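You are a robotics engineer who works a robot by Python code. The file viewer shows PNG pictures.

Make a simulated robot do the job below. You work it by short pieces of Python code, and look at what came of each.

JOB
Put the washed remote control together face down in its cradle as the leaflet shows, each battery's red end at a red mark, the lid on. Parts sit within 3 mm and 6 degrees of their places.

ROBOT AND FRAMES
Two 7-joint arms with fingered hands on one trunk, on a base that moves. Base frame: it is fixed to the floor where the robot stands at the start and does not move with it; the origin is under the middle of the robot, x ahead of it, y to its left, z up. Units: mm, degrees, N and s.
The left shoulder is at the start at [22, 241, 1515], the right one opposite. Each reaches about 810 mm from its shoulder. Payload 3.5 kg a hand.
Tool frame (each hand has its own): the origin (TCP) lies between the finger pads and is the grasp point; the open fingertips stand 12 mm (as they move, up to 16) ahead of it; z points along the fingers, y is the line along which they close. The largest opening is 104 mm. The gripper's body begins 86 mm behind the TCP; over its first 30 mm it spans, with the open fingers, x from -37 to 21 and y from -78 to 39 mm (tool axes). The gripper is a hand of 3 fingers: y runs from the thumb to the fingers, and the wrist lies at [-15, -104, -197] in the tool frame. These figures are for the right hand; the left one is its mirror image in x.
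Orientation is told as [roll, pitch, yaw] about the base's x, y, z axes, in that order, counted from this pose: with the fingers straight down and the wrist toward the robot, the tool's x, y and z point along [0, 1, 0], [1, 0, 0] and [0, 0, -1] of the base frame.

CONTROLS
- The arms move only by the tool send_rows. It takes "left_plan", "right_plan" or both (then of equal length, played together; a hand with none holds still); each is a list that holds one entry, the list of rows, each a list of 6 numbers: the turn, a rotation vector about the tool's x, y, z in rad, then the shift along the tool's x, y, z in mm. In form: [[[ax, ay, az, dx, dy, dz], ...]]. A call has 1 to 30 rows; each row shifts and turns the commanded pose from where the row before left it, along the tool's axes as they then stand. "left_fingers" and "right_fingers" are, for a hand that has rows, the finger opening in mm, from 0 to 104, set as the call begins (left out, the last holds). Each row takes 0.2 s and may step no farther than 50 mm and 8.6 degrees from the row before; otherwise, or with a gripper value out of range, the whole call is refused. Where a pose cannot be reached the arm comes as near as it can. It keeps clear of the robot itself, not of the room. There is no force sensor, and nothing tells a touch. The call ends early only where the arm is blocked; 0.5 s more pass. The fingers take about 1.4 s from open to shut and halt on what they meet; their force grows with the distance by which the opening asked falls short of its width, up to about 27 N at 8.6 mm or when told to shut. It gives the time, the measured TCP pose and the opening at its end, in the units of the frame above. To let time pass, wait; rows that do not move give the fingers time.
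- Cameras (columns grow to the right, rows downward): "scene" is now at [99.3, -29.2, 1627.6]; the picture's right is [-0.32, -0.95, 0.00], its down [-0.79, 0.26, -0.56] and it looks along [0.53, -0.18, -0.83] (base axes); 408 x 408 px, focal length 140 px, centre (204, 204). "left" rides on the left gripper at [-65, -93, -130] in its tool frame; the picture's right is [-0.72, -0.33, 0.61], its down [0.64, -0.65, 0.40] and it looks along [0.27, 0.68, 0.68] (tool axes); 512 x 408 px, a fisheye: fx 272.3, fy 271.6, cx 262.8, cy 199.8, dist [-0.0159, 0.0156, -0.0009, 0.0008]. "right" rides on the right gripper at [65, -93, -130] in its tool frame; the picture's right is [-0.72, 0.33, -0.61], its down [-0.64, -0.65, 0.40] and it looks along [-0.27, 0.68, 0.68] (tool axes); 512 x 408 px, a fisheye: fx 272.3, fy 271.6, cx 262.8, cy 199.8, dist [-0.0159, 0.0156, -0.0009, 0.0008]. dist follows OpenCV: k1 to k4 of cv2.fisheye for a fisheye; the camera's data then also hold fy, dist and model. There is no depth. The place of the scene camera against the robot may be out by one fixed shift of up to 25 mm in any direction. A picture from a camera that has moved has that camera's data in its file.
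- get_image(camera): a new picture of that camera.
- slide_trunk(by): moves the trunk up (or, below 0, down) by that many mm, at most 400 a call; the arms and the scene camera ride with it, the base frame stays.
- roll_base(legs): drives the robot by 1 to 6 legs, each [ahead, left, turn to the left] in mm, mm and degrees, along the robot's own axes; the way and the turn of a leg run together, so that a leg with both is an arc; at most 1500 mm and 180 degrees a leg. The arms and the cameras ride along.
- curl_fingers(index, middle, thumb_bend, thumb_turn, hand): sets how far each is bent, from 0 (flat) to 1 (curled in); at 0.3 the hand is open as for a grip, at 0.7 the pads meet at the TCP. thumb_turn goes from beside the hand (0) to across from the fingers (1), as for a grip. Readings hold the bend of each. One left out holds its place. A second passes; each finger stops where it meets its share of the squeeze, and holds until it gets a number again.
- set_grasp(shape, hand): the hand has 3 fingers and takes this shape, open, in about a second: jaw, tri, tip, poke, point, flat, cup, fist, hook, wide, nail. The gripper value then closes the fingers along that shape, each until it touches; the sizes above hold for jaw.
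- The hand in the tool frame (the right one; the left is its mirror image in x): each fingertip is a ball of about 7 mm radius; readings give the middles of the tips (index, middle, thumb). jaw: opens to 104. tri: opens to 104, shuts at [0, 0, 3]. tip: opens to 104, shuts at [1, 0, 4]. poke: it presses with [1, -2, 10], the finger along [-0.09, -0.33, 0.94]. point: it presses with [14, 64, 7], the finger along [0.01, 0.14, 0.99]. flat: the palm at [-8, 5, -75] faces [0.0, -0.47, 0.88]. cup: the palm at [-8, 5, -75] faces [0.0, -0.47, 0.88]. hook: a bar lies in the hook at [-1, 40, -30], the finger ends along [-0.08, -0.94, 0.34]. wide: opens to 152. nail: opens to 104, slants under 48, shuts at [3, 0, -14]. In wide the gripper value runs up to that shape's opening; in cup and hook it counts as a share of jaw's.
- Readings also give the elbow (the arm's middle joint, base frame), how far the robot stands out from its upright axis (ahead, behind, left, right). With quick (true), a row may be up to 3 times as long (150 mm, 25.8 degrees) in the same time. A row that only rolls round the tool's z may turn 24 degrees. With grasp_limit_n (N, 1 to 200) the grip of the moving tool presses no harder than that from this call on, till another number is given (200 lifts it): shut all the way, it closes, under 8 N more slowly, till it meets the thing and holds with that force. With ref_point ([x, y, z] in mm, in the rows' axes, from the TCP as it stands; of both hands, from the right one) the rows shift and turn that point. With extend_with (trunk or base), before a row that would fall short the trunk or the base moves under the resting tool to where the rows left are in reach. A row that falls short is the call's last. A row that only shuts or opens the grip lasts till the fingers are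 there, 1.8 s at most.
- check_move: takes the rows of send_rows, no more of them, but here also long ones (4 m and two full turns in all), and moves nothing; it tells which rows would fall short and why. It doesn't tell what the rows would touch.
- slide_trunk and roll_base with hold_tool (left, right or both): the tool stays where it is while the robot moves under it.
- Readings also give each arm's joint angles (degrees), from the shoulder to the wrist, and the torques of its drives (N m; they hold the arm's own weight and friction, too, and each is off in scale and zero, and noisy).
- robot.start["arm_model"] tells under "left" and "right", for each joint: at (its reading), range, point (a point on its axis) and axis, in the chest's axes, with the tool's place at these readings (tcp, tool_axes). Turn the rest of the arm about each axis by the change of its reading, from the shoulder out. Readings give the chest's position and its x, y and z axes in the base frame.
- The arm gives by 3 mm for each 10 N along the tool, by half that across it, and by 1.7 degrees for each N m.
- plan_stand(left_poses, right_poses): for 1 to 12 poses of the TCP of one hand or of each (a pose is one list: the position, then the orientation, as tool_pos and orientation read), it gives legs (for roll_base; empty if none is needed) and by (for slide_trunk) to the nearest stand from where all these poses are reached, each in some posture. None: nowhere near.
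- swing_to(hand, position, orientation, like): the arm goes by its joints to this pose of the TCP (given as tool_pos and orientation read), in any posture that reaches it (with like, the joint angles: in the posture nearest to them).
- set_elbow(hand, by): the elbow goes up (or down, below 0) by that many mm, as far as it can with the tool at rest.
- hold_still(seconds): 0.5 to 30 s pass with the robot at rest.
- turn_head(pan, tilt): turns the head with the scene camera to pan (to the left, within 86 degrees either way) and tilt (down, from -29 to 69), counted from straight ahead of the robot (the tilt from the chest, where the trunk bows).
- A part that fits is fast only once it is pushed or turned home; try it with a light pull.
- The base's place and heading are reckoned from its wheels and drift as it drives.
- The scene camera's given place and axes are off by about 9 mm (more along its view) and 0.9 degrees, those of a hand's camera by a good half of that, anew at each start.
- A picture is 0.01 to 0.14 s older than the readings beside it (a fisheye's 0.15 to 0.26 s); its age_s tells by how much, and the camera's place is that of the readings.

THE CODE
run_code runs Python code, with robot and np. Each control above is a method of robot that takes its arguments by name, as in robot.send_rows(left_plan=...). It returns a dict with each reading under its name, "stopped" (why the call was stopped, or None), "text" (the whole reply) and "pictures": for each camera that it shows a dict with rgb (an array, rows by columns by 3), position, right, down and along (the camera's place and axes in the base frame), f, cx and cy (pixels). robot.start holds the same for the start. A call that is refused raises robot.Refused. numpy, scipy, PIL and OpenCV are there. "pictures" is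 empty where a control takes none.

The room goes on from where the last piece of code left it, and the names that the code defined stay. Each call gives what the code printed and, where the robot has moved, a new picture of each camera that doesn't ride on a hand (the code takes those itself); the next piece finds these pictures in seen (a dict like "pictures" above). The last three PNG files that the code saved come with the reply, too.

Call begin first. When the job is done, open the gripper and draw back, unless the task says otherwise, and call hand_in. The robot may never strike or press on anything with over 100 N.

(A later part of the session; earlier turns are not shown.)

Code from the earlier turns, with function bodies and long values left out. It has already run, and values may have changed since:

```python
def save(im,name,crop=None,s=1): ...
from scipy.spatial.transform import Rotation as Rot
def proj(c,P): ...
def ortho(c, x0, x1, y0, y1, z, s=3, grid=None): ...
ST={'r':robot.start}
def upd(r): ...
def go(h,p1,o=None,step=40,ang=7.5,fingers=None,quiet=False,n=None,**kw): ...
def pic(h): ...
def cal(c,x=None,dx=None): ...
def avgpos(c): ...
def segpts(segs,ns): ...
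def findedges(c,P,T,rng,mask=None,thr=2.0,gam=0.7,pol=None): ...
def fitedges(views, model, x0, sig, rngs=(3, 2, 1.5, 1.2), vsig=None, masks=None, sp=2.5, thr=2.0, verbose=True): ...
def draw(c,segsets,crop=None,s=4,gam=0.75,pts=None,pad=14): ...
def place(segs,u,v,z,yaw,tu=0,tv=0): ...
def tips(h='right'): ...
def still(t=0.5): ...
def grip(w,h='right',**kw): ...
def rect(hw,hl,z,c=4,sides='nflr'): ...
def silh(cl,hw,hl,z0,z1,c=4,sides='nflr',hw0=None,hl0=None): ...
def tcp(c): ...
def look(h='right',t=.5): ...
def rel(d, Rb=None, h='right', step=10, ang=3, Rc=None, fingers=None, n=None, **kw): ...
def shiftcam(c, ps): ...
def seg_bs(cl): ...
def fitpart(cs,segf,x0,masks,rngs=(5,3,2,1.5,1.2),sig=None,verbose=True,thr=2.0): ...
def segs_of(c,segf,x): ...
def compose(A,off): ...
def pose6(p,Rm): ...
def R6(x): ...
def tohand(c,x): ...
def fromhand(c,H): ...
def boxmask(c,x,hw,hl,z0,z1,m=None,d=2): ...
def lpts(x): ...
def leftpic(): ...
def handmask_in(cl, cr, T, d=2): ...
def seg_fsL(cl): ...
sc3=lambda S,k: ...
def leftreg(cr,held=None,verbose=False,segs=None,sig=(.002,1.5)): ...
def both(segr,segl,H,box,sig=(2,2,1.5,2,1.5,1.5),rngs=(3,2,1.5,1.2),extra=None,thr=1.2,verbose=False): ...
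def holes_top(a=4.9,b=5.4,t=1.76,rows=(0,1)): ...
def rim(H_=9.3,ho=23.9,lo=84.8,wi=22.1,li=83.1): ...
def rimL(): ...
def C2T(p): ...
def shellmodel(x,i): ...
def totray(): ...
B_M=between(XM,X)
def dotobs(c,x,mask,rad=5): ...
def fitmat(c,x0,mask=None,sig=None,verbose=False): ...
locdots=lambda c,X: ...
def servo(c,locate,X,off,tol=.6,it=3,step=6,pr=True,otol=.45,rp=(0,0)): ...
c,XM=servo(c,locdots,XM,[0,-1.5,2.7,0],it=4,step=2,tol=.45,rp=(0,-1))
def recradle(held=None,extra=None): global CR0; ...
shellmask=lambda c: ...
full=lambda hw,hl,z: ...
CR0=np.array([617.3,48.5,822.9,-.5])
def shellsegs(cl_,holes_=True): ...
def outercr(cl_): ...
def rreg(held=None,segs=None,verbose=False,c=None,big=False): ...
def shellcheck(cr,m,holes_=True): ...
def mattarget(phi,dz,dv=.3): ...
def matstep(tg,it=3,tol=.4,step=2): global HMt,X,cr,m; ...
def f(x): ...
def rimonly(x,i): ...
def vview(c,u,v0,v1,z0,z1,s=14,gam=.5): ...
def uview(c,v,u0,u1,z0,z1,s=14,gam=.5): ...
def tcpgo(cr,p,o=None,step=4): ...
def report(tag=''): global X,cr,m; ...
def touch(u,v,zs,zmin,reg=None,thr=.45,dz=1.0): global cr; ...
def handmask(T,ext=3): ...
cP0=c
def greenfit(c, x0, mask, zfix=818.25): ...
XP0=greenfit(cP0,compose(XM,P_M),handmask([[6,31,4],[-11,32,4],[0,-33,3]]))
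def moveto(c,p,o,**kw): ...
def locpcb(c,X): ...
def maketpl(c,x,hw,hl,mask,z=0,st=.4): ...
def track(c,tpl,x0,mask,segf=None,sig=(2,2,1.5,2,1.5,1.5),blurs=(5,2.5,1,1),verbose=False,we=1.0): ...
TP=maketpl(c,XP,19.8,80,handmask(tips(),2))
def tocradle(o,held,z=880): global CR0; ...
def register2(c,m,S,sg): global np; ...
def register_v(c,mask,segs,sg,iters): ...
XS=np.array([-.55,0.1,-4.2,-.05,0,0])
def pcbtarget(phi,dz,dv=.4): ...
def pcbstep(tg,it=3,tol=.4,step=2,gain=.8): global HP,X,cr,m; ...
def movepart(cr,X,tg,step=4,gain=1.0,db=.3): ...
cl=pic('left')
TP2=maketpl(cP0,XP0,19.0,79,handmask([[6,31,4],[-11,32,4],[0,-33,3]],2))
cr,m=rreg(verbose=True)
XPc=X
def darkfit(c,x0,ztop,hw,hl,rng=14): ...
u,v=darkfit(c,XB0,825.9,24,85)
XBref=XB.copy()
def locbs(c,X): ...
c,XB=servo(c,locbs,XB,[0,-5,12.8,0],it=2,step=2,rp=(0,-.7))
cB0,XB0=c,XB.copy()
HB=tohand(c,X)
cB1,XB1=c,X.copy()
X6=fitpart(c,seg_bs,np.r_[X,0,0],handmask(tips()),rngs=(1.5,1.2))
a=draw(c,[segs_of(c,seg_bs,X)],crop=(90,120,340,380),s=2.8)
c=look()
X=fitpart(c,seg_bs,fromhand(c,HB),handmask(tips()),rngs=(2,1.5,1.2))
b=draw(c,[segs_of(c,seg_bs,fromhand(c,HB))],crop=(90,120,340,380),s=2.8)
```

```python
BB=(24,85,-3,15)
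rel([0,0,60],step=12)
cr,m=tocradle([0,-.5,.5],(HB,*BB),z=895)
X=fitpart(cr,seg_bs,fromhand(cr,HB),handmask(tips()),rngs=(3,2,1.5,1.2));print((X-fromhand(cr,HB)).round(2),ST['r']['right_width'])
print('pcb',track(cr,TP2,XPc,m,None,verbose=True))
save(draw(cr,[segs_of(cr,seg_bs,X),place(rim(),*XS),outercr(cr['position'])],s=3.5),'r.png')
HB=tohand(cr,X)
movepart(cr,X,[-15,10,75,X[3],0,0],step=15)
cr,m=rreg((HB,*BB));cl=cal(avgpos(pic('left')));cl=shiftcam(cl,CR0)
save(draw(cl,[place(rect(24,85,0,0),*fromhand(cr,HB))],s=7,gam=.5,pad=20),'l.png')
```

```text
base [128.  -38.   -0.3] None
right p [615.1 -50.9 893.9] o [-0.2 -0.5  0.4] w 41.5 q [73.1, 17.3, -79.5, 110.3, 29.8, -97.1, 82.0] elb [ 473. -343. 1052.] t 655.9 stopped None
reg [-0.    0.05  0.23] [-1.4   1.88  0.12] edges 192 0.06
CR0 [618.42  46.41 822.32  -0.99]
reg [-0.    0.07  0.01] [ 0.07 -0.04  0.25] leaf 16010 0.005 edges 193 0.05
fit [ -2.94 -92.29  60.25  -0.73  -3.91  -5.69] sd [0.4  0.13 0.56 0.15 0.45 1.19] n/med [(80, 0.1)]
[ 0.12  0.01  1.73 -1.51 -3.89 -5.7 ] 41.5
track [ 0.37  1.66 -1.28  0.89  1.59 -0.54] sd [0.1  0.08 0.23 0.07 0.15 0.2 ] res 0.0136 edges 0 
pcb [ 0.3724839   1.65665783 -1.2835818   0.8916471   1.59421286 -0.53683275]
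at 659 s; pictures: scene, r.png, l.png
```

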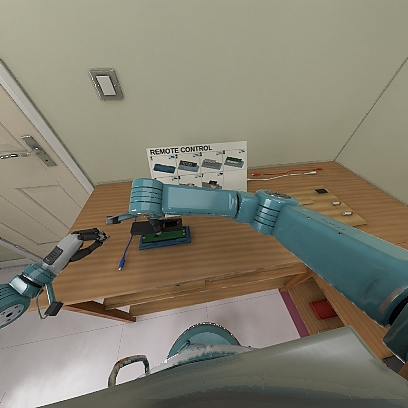

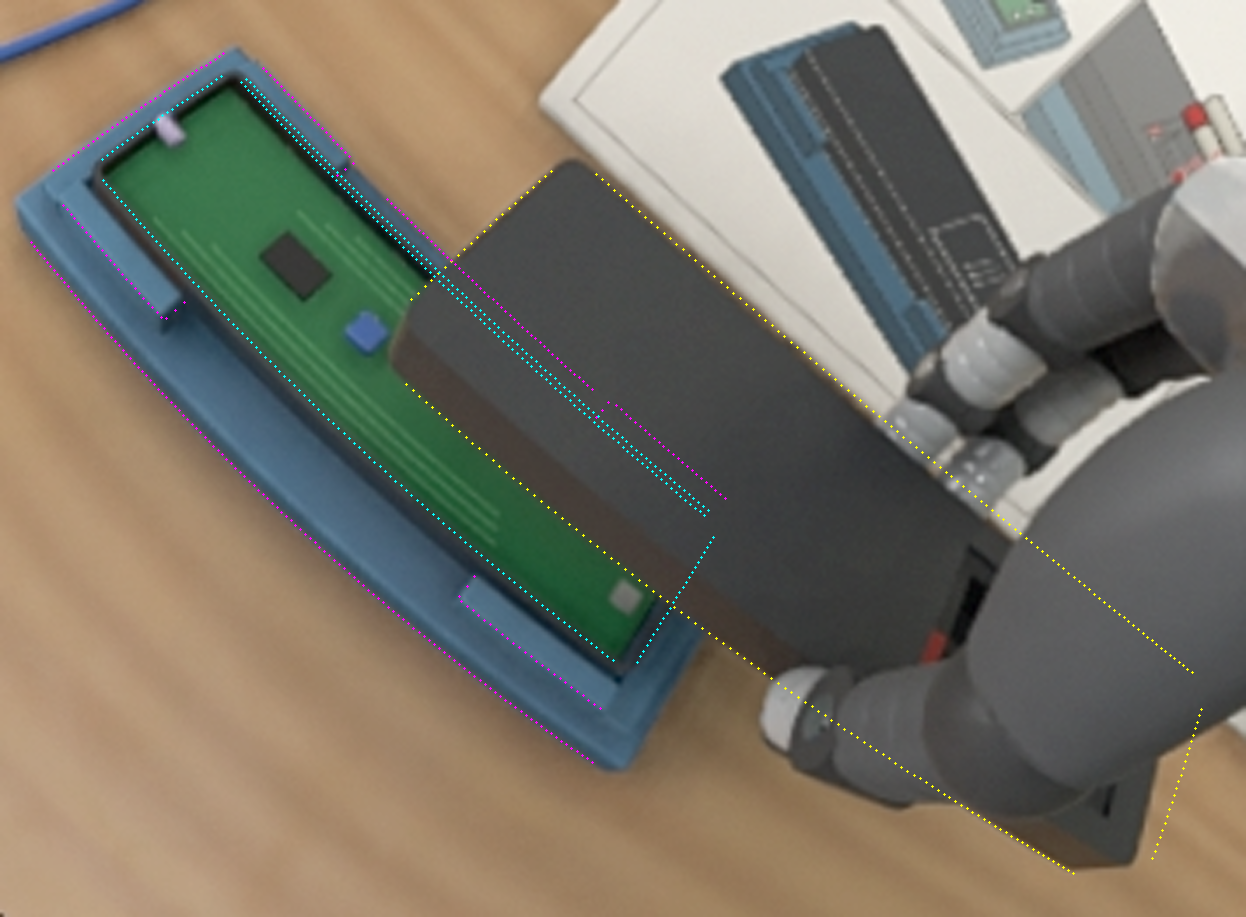

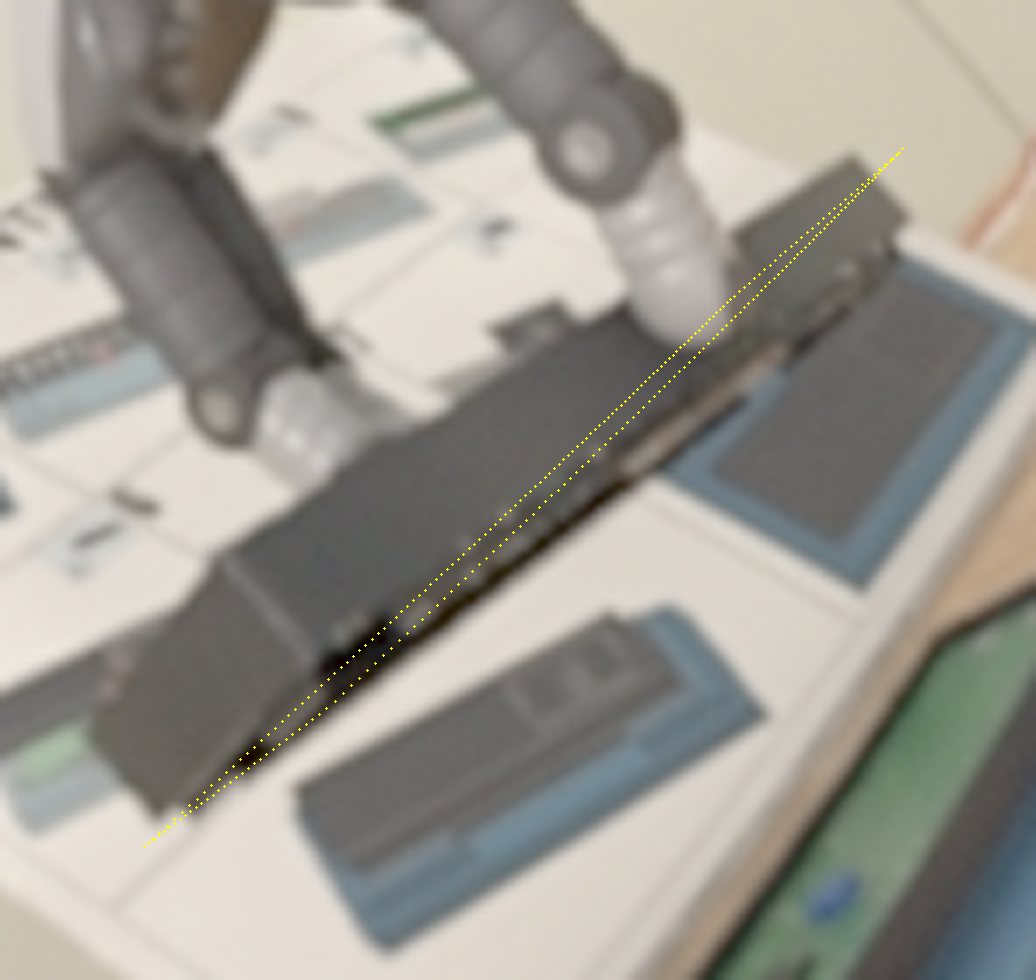

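```python
tcpgo(cr,tcp(cr)[0]+[10,-20,-10],[0,-.5,.5],step=10)
def seg_bs2(cl):
    S=silh(cl,24,84.9,0,14.8,c=5)
    if cl[0]<-30: S+=rect(23.9,84.9,14.7,5,'n')
    return S
def score(c,S,mask,tol=.6):
    P,T,I=segpts(S,[max(1,int(np.linalg.norm(np.subtract(b,a))/1.5)) for a,b in S]);q,n,ok=findedges(c,P,T,1.5,mask,1.5);e=np.abs(((proj(c,P)-q)*n).sum(1))
    return float((ok*np.exp(-(e/tol)**2)).sum())
def multifit(c,segf,H,starts,sig,mask=None,rngs=(4,3,2,1.2)):
    mask=handmask(tips(),1) if mask is None else mask;out=[]
    p,Rr=tcp(c)
    for tu,yw in starts:
        dR=Rot.from_euler('xyz',[tu,0,yw],degrees=True).as_matrix();piv=p+Rr@[0,0,3.5]
        x0=pose6(piv+dR@(p+Rr@H[0]-piv),dR@Rr@H[1])
        x=fitpart(c,segf,x0,mask,rngs=rngs,sig=sig,verbose=False,thr=1.5);out.append((score(c,segs_of(c,segf,x),mask),x))
    out.sort(key=lambda t:-t[0]);print([(round(s_),x_.round(1).tolist()) for s_,x_ in out[:3]]);return out[0][1]
HB0=tohand(cB1,XB1)
cr,m=rreg((HB0,30,90,-12,22))
X=multifit(cr,seg_bs2,HB0,[(t,y) for t in(-6,-3,0,3,6,9) for y in(-1.5,0,1.5)],[1.5,1.5,.5,2,2,.7]);print(tohand(cr,X)[0],ST['r']['right_width'],tips())
save(draw(cr,[segs_of(cr,seg_bs2,X)],s=4.5,gam=.55),'r.png')
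cl=shiftcam(cal(avgpos(pic('left'))),CR0);save(draw(cl,[place(rect(24,85,0,0)+rect(24,85,14.8,0),*X)],s=7,gam=.5,pad=20),'l.png')
```

```text
[(184, [-1.7, -11.9, 65.4, 1.1, 1.3, 0.8]), (184, [-1.7, -11.9, 65.4, 1.1, 1.3, 0.8]), (184, [-1.8, -11.9, 65.4, 1.1, 1.3, 0.8])]
[ 5.52706955 -0.86707132 12.69545491] 42.4 [[  7.4  27.7   4.1]
 [-11.3  28.7   4.5]
 [ -0.3 -29.7   2.8]]
at 661 s; pictures: scene, r.png, l.png
```

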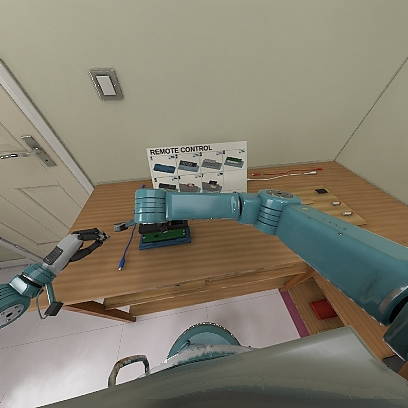

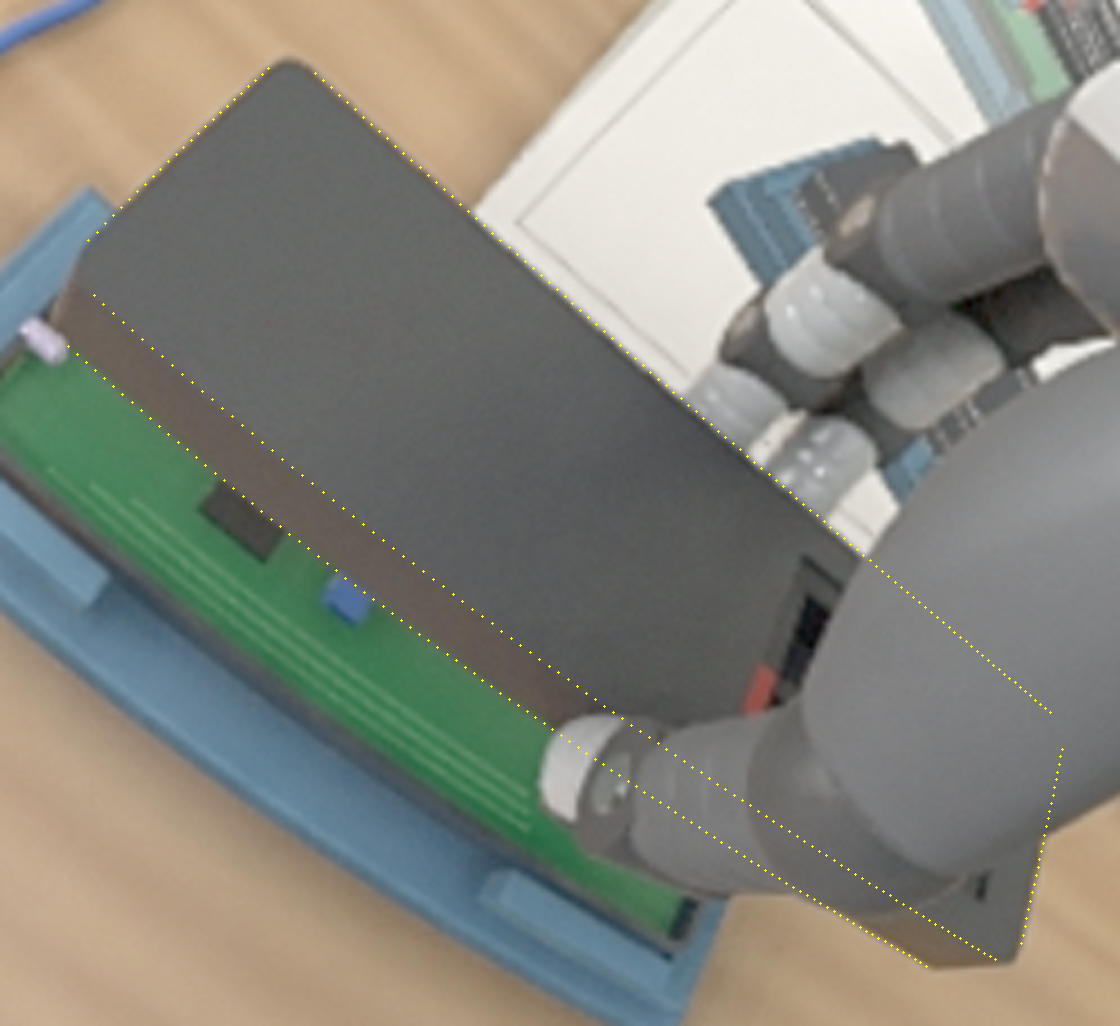

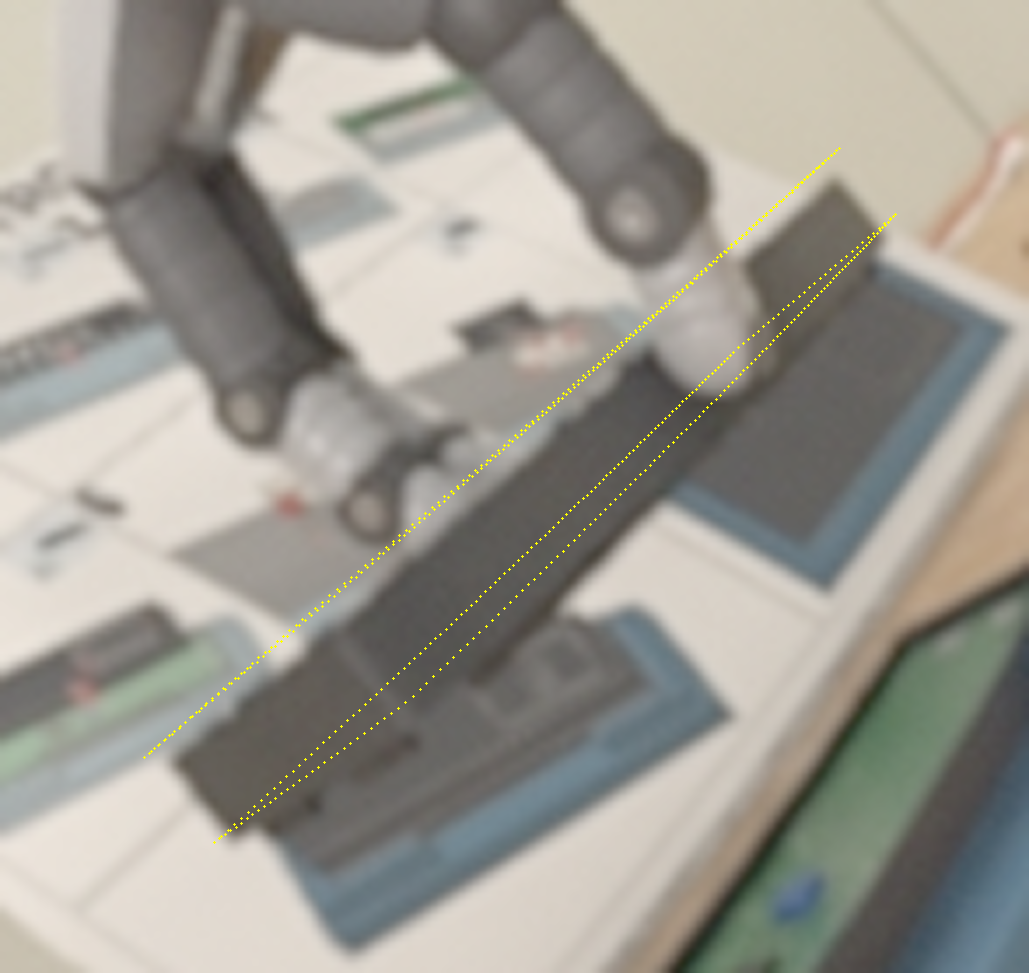

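```python
ZR=5.2
def bsfit(cr,H):
    return multifit(cr,seg_bs2,H,[(0,0),(0,-1.3),(0,1.3),(-2,0),(2,0)],[1,1,.3,1.5,1,.5])
def rimfit(cr,m,verbose=True):
    S=[((-22.1,-78,0),(-22.1,78,0)),((-19,-83.2,0),(19,-83.2,0)),((-19,83.2,0),(-5,83.2,0)),((5,83.2,0),(19,83.2,0)),((22.1,-78,0),(22.1,78,0))]
    x,_=fitedges([cr],lambda x,i:place(S,x[0],x[1],ZR,x[2]),XS[[0,1,3]],[1,1,.5],rngs=(1.5,1.2,1.0),masks=[m],thr=1.5,sp=1.5,verbose=verbose);return x
def bsstep(tg,it=3,tol=.4,step=2,gain=.8):
    global cr,X,HB,m
    for k in range(it):
        HB=movepart(cr,X,tg,step=step,gain=1 if np.abs(X[3:]-tg[3:]).max()>1 else gain)
        cr,m=rreg((HB,*BB));X=fitpart(cr,seg_bs2,fromhand(cr,HB),handmask(tips(),1),rngs=(3,2,1.2),sig=[1,1,.3,1.5,1,.5],verbose=False,thr=1.5);e=X-tg
        ends=[(X[:3]+R6(X)@[0,s_*82,0]-(tg[:3]+R6(tg)@[0,s_*82,0])).round(2) for s_ in(1,-1)]
        print('err',e.round(2),'ends',*ends,'inhand',tohand(cr,X)[0].round(2),'sc',round(score(cr,segs_of(cr,seg_bs2,X),handmask(tips(),1))),'tq',ST['r']['right_joint torques'])
        if np.abs(e[:2]).max()<tol and abs(e[2])<.7 and abs(e[3])<.2: break
print('rim from the open view',rimfit(cr,boxmask(cr,X,*BB,m=handmask(tips()))))
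bsstep(np.r_[XS[:2],ZR+22,XS[3],0,0],it=2,step=10);rimfit(cr,boxmask(cr,X,*BB,m=handmask(tips())))
bsstep(np.r_[XS[:2],ZR+10,XS[3],0,0],it=2,step=4);xr=rimfit(cr,boxmask(cr,X,24,85,0,15,m=handmask(tips()),d=1))
save(draw(cr,[segs_of(cr,seg_bs2,X),place(rect(22.1,83.2,0,3),xr[0],xr[1],ZR,xr[2])],s=4.5,gam=.55),'r.png')
cl=leftreg(cr,(HB,*BB));save(draw(cl,[place(rect(24,85,0,0),*X),place(rect(24,85,0,0),xr[0],xr[1],ZR,xr[2])],s=7,gam=.5,pad=20),'l.png')
```

```text
fit [-0.12  0.3  -0.05] sd [0.03 0.1  0.05] n/med [(102, 0.13)]
rim from the open view [-0.12392935  0.29911213 -0.0529921 ]
err [-0.51  0.25 -1.8  -1.64  0.28  0.13] ends [ 1.83  0.21 -1.4 ] [-2.86  0.29 -2.2 ] inhand [ 5.85 -1.12 12.34] sc 190 tq [11.4, -2.12, 4.78, 1.8, -0.64, -0.05, 0.21]
err [-0.69  0.14 -0.27  0.49  0.25 -0.18] ends [-1.4   0.14  0.1 ] [ 0.01  0.14 -0.63] inhand [ 5.85 -1.13 12.46] sc 191 tq [11.41, -2.78, 4.85, 1.59, -0.65, -0.04, 0.21]
fit [-0.15  0.1  -0.08] sd [0.04 1.   0.04] n/med [(72, 0.12)]
err [-1.32  0.69  1.39  1.77  0.24 -0.28] ends [-3.86  0.66  1.74] [1.21 0.73 1.05] inhand [ 5.3  -1.5  12.37] sc 193 tq [11.56, -2.2, 4.85, 1.78, -0.66, -0.06, 0.21]
err [-0.59  0.3  -0.06 -1.57  0.34 -0.3 ] ends [1.66 0.27 0.43] [-2.83  0.33 -0.55] inhand [ 5.81 -1.39 12.39] sc 188 tq [11.55, -2.9, 4.64, 1.86, -0.65, -0.05, 0.2]
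fit [-0.07  0.1  -0.  ] sd [0.07 1.   0.08] n/med [(51, 0.08)]
at 667 s; pictures: scene, r.png, l.png
```

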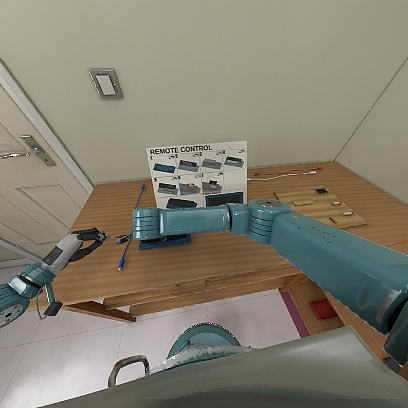

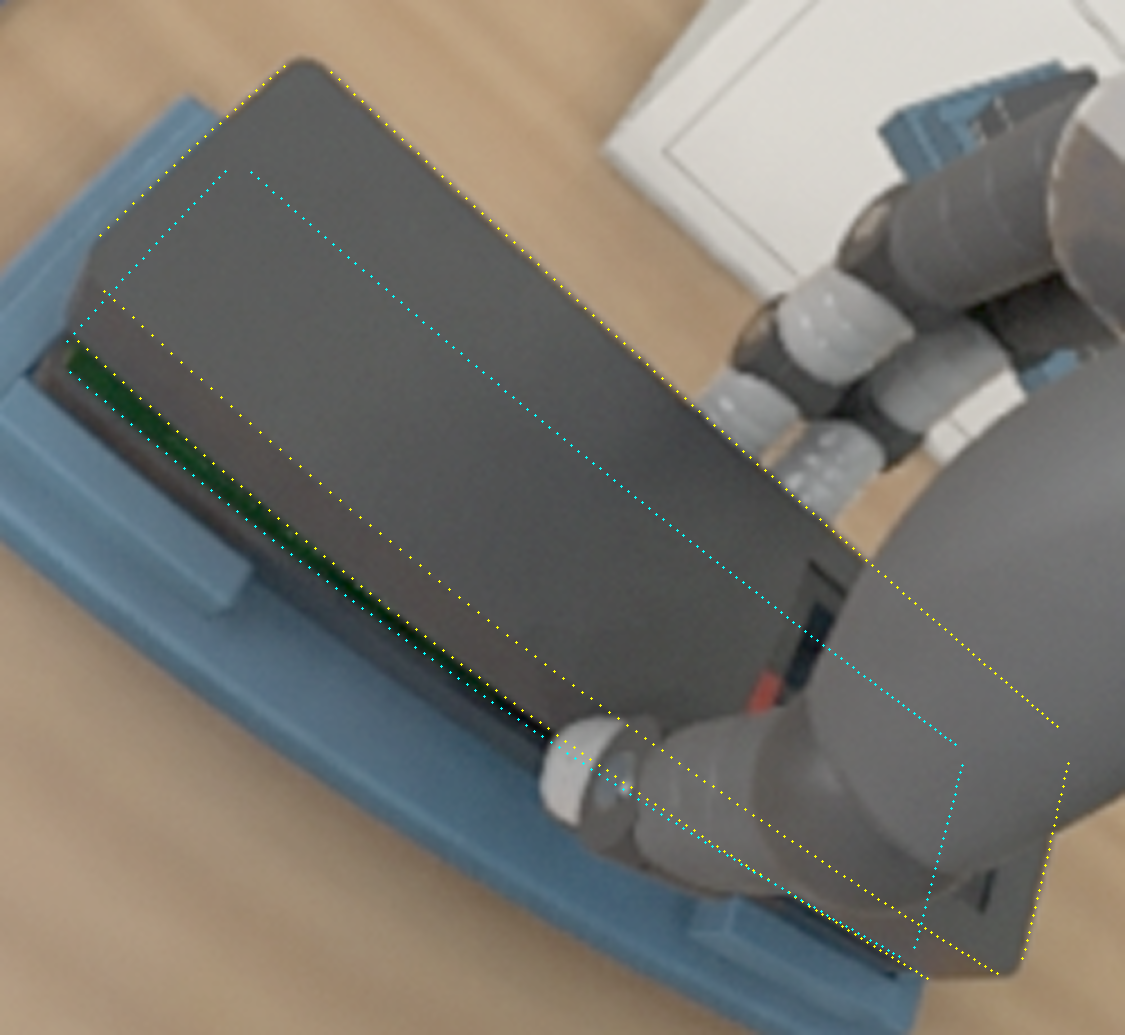

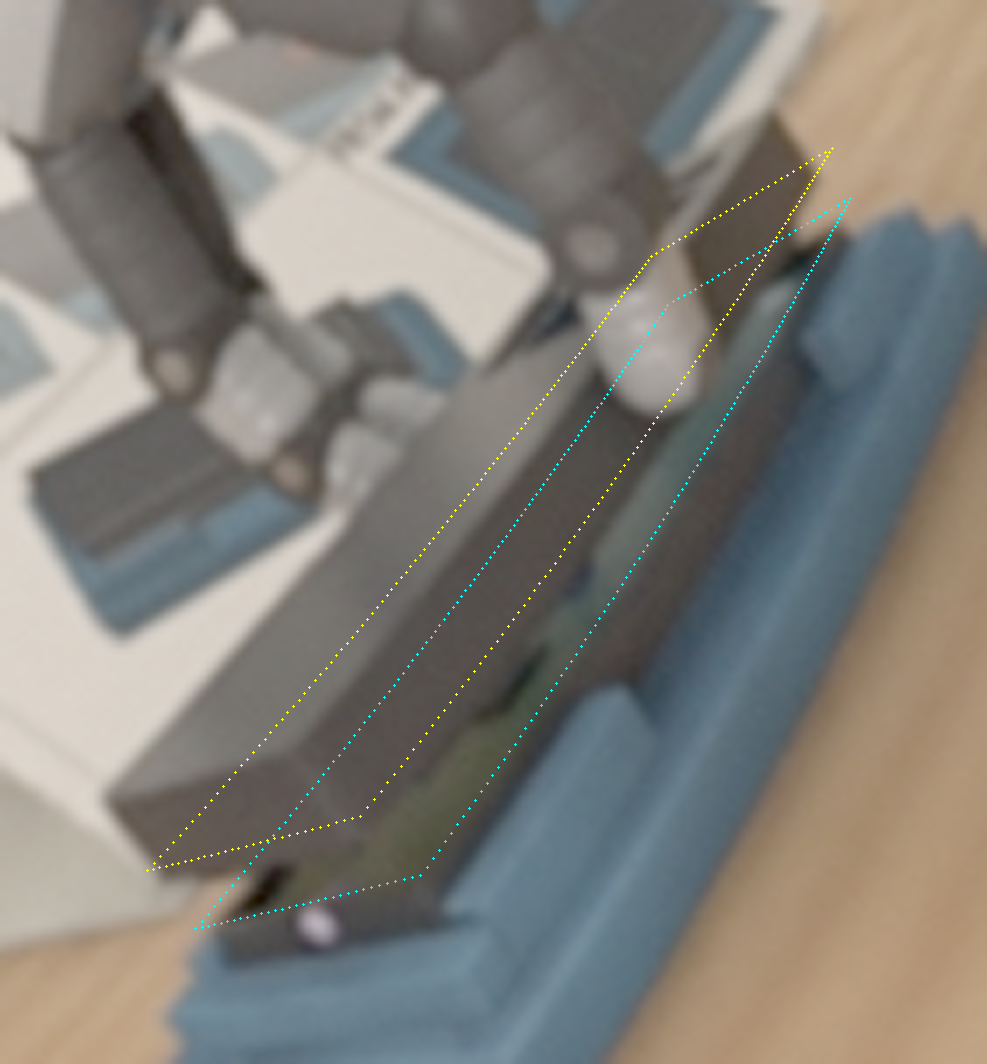

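```python
import inspect
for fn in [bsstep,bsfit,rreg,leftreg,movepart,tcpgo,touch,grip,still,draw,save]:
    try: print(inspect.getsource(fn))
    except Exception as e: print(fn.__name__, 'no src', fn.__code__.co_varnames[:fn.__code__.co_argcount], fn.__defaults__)
c=look(); save(c['rgb'],'r.png',None,2) if False else None
print(type(c), list(c.keys()))
```

```text
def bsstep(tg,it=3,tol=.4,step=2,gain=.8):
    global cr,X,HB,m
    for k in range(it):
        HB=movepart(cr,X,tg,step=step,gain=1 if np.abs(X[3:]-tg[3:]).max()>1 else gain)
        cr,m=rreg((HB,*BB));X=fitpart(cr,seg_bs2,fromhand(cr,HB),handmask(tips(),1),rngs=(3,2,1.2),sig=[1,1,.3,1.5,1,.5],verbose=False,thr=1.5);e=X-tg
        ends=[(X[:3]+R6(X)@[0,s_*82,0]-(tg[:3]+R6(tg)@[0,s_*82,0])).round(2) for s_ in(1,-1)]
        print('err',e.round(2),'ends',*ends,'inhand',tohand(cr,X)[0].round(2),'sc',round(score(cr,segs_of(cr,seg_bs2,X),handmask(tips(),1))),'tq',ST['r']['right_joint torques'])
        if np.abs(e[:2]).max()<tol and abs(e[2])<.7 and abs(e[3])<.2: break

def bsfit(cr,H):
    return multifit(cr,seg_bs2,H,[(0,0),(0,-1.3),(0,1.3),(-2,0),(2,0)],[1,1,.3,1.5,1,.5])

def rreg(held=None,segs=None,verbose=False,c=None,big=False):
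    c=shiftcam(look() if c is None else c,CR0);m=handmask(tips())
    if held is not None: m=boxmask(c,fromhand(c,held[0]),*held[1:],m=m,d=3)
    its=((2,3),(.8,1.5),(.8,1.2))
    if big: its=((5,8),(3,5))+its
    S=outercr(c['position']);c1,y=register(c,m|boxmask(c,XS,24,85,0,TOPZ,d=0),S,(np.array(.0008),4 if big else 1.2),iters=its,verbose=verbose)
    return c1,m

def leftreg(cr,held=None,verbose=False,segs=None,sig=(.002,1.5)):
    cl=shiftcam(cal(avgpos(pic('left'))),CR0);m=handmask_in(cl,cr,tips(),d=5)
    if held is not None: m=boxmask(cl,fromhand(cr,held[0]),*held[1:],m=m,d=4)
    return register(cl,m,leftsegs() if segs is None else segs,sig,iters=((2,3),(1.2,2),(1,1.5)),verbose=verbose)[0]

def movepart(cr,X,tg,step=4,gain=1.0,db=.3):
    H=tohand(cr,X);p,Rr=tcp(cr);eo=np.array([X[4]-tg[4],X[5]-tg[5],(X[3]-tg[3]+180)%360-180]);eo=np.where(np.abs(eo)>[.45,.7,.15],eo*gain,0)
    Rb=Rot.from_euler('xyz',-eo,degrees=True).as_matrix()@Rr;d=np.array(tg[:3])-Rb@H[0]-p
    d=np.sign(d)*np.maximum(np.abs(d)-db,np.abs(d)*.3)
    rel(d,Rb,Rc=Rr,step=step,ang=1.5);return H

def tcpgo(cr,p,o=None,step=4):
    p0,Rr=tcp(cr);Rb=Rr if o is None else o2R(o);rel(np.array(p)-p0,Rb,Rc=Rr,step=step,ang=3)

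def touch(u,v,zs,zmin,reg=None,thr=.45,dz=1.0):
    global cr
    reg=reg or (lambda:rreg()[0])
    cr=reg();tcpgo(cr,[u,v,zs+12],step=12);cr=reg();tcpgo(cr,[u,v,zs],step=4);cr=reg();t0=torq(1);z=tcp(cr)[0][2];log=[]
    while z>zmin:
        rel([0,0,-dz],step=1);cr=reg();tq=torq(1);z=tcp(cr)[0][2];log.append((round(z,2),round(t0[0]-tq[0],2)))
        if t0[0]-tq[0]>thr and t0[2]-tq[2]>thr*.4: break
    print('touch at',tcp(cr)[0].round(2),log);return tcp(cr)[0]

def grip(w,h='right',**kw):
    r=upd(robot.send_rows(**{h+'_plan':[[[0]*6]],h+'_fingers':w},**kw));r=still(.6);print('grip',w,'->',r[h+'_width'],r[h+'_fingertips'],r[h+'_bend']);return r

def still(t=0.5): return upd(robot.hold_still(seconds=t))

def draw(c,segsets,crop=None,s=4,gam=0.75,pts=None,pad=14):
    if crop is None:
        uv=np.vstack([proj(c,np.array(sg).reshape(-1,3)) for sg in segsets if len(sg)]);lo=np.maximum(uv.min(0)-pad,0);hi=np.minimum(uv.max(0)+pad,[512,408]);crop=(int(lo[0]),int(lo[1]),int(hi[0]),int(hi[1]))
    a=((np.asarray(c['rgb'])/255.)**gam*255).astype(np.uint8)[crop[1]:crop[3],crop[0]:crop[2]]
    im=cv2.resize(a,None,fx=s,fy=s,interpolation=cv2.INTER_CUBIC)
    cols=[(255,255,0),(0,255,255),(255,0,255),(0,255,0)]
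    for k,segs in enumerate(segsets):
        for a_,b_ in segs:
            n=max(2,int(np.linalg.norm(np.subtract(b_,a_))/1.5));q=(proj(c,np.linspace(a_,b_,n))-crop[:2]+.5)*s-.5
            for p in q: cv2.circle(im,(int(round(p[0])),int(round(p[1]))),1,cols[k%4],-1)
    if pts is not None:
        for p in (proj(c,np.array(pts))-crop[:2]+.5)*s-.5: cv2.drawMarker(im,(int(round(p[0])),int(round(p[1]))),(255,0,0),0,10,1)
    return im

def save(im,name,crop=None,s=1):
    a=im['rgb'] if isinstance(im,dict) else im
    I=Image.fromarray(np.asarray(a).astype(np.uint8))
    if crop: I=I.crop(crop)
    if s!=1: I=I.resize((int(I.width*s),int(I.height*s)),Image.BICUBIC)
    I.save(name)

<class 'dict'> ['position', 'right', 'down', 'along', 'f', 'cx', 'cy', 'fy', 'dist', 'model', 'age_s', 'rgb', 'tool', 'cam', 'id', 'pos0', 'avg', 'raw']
at 667 s; pictures: scene
```

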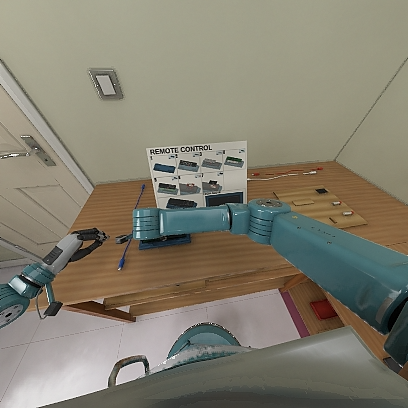

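```python
cr,m=rreg((HB,*BB));X=fitpart(cr,seg_bs2,fromhand(cr,HB),handmask(tips(),1),rngs=(3,2,1.2),sig=[1,1,.3,1.5,1,.5],verbose=False,thr=1.5)
print(X.round(2),tcp(cr)[0].round(2),tips())
save(cr,'r0.png',None,2)
save(draw(cr,[segs_of(cr,seg_bs2,X),outercr(cr['position'])],s=3),'r1.png')
cl=pic('left');save(cl,'l.png',None,2)
```

```text
[-1.27  0.34 15.53 -1.36  0.37  0.31] [-0.14 -5.1  27.77] [[  6.4  27.9   4.2]
 [-11.   28.5   3.5]
 [ -0.4 -31.1   2.8]]
at 668 s; pictures: scene, r0.png, r1.png, l.png
```

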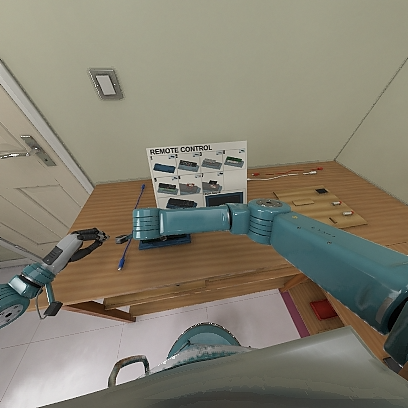

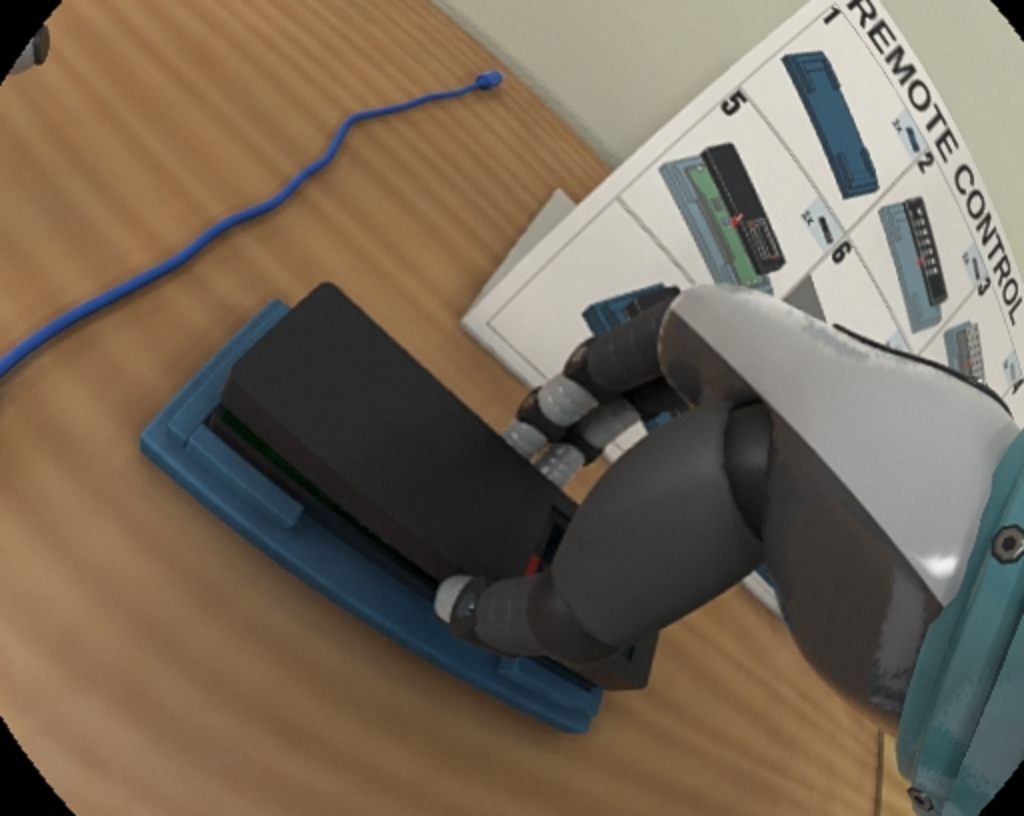

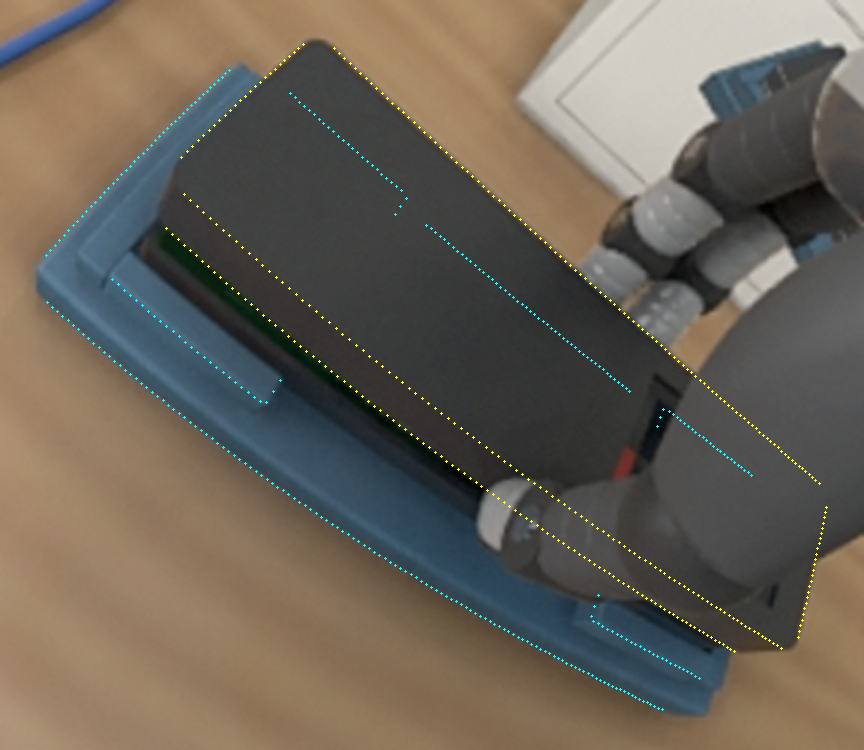

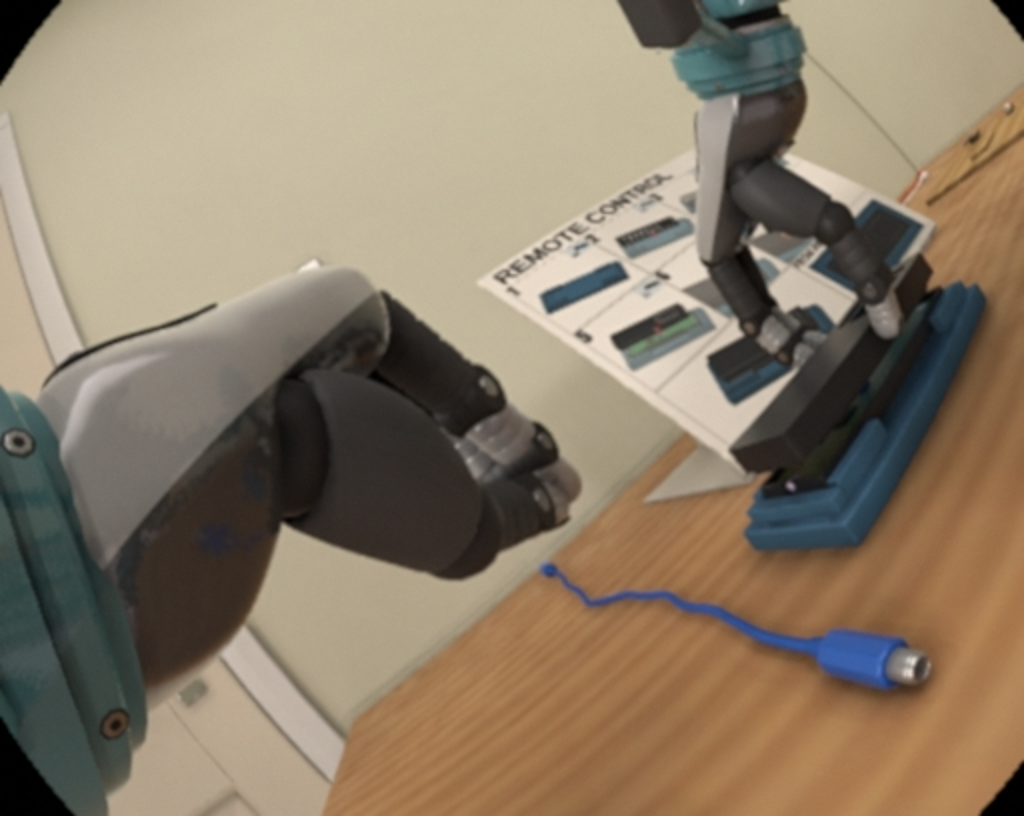

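```python
def meas(verbose=True):
    global cr,m,X,HB
    cr,m=rreg((HB,*BB));X=fitpart(cr,seg_bs2,fromhand(cr,HB),handmask(tips(),1),rngs=(3,2,1.2),sig=[1,1,.3,1.5,1,.5],verbose=False,thr=1.5)
    HB=tohand(cr,X);p,Rr=tcp(cr)
    if verbose: print('X',X.round(2),'tcp',pose6(p,Rr@np.array([[0,1,0],[1,0,0],[0,0,-1]]).T).round(2),'tips y',tips()[:,1],'bend',ST['r']['right_bend'],'tq',np.round(ST['r']['right_joint torques'][:4],2))
HB=tohand(cr,X)
meas()
for k in range(2):
    upd(robot.send_rows(right_plan=[[[0]*6]]));meas()
for k in range(3):
    rel([0.25,0,-1],n=8);meas()
```

```text
X [-1.34  0.34 15.62 -1.3   0.45  0.42] tcp [-0.13 -5.07 27.78 -1.05 -1.36 -1.17] tips y [ 27.9  28.5 -31.1] bend [0.54, 0.54, 0.53, 1.0] tq [11.32 -2.62  4.69  1.77]
X [-1.36  0.33 15.62 -1.28  0.47  0.45] tcp [-0.13 -5.09 27.76 -1.04 -1.36 -1.18] tips y [ 27.9  28.5 -31.1] bend [0.54, 0.54, 0.53, 1.0] tq [11.33 -2.68  4.75  1.79]
X [-1.38  0.32 15.63 -1.28  0.48  0.45] tcp [-0.12 -5.1  27.77 -1.04 -1.37 -1.17] tips y [ 27.9  28.5 -31.1] bend [0.54, 0.54, 0.53, 1.0] tq [11.32 -2.65  4.73  1.8 ]
X [-0.13 -0.51 13.68 -1.36  0.48 -0.23] tcp [ 0.9  -5.74 25.87 -1.08 -1.39 -1.17] tips y [ 27.9  28.2 -31.1] bend [0.54, 0.54, 0.54, 1.0] tq [11.28 -2.99  4.73  1.78]
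X [-1.21 -0.28 13.74 -1.17  0.58 -0.13] tcp [-0.19 -5.51 25.87 -1.04 -1.38 -1.14] tips y [ 27.9  28.2 -31.1] bend [0.54, 0.54, 0.54, 1.0] tq [11.32 -2.69  4.68  1.82]
X [-0.7  -1.16 12.18 -1.19  0.85  0.27] tcp [ 0.26 -6.48 24.04 -1.07 -1.37 -1.26] tips y [ 27.9  28.5 -31.1] bend [0.54, 0.54, 0.52, 1.0] tq [11.36 -2.75  4.7   1.76]
at 677 s; pictures: scene
```

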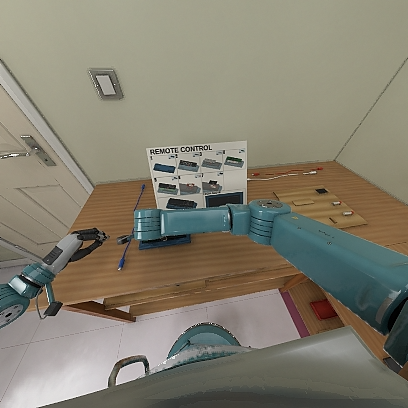

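```python
def slowto(tg,n=8,gain=1.,rp=False):
    p,Rr=tcp(cr);e=X-np.array(tg)
    Rb=Rot.from_euler('xyz',[-e[4]*gain*rp,-e[5]*gain*rp,-e[3]*gain],degrees=True).as_matrix()@Rr
    d=np.array(tg[:3])-Rb@HB[0]-p
    rel(d*gain,Rb,Rc=Rr,n=n);meas()
TG=np.array([-.3,.2,12.2,-.05,0,0])
slowto(TG,n=10,gain=.8)
slowto(TG,n=10,gain=.7)
```

```text
X [-0.68  0.33 13.02  0.21  0.63 -0.04] tcp [ 0.36 -5.03 25.12 -0.05 -1.38 -1.12] tips y [ 27.9  28.4 -31.1] bend [0.54, 0.54, 0.53, 1.0] tq [11.26 -2.42  4.73  1.78]
X [-0.47  0.26 12.6   0.17  0.62 -0.11] tcp [ 0.56 -5.12 24.74 -0.06 -1.38 -1.12] tips y [ 27.9  28.4 -31.1] bend [0.54, 0.54, 0.53, 1.0] tq [11.42 -2.59  4.7   1.7 ]
at 682 s; pictures: scene
```

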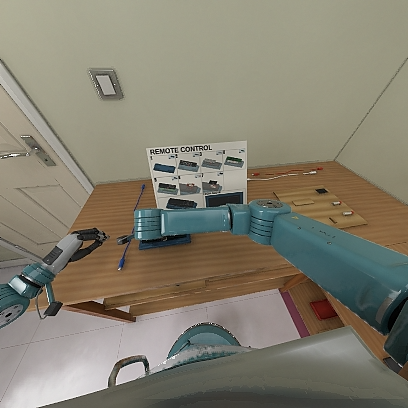

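```python
TG=np.array([-.3,.2,10.3,-.05,0,0]);slowto(TG,n=10,gain=.7)
TG=np.array([-.3,.2,9.8,-.05,0,0]);slowto(TG,n=8,gain=.6)
save(draw(cr,[segs_of(cr,seg_bs2,X),outercr(cr['position']),place(rect(24,84.9,0,5),XS[0],XS[1],ZR,XS[3])],s=4,gam=.55),'r1.png')
cl=pic('left');a=((cl['rgb']/255.)**.55*255);save(a,'l.png',(350,110,512,290),6)
```

```text
X [ 0.34  1.14  9.58 -0.54  0.28 -0.8 ] tcp [ 1.04 -4.28 22.06 -0.59 -1.41 -1.18] tips y [ 27.9  28.2 -31.1] bend [0.54, 0.54, 0.53, 1.0] tq [11.32 -2.96  4.67  1.81]
X [-0.49  0.37  8.37 -0.57 -0.03 -0.37] tcp [-0.14 -4.92 20.68 -0.08 -1.39 -1.19] tips y [ 27.9  29.3 -31.1] bend [0.54, 0.53, 0.52, 1.0] tq [11.26 -2.67  4.68  1.77]
at 687 s; pictures: scene, r1.png, l.png
```

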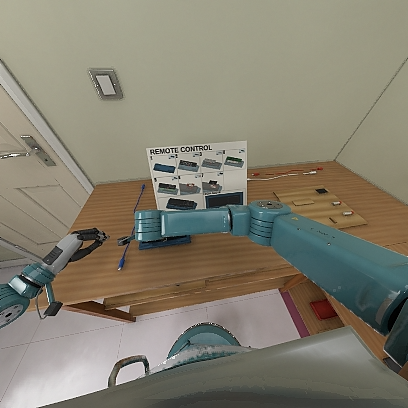

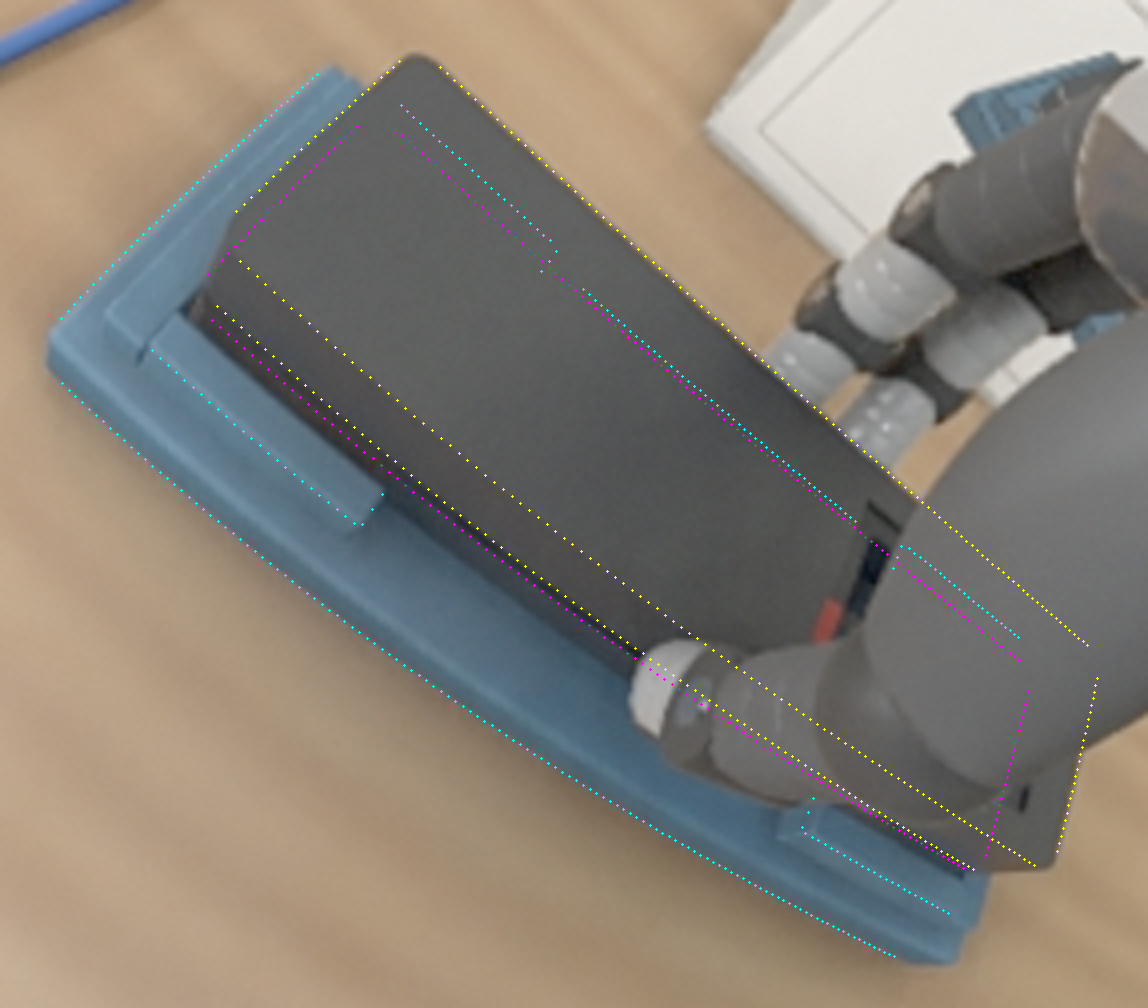

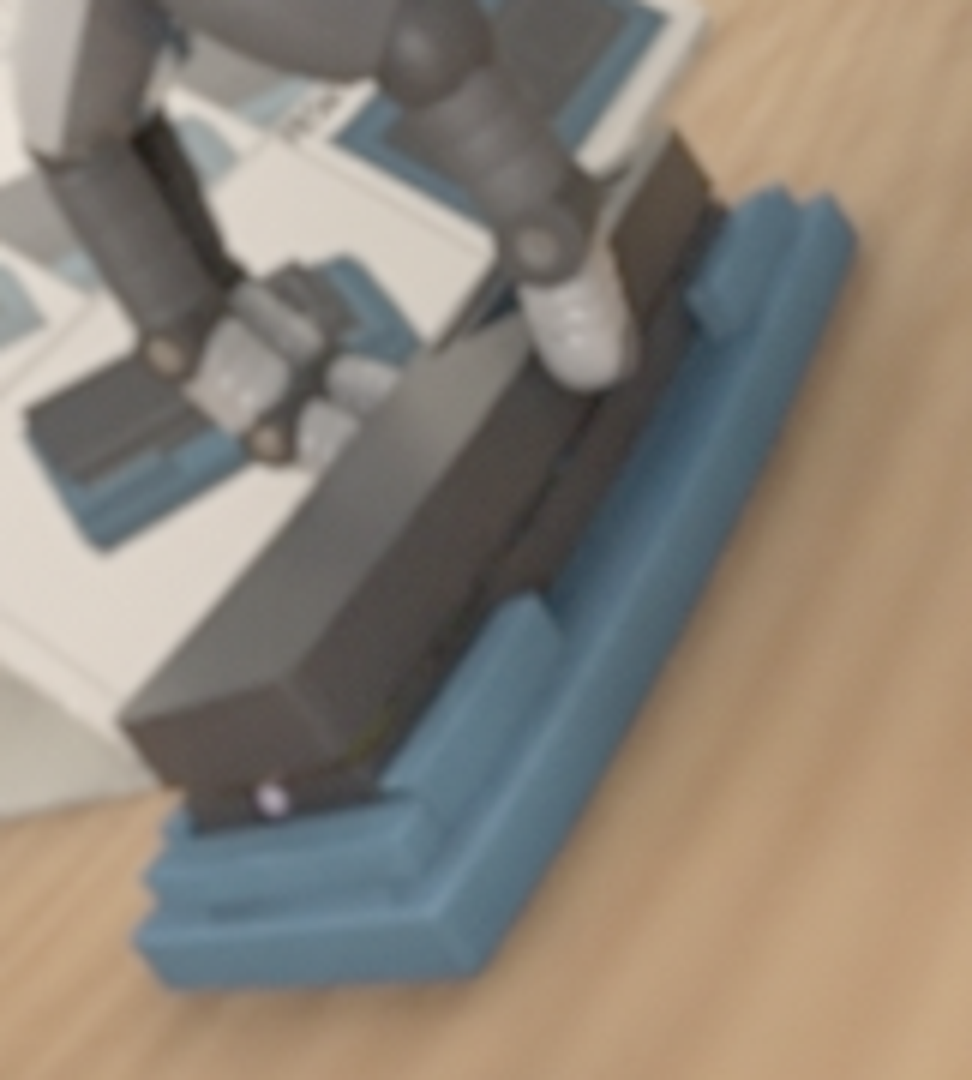

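```python
TG=np.array([-.3,.2,8.4,-.05,0,0]);slowto(TG,n=6,gain=.7)
if abs(X[3]+.05)>.3 or np.abs(X[:2]-TG[:2]).max()>.5: slowto(TG,n=6,gain=.6)
if abs(X[3]+.05)<.35 and np.abs(X[:2]-TG[:2]).max()<.6:
    rel([0,0,-1],n=5);meas()
```

```text
X [ 0.49 -0.81  8.31 -0.79 -0.19 -0.47] tcp [ 0.74 -6.12 20.71 -0.1  -1.39 -1.14] tips y [ 27.9  29.3 -31.1] bend [0.54, 0.53, 0.52, 1.0] tq [11.32 -2.71  4.74  1.71]
X [-0.57  0.15  8.94  0.35 -0.1  -0.62] tcp [ 0.02 -5.19 21.34  0.41 -1.37 -1.17] tips y [ 27.9  28.7 -31.1] bend [0.54, 0.54, 0.53, 1.0] tq [11.44 -2.54  4.75  1.69]
at 691 s; pictures: scene
```

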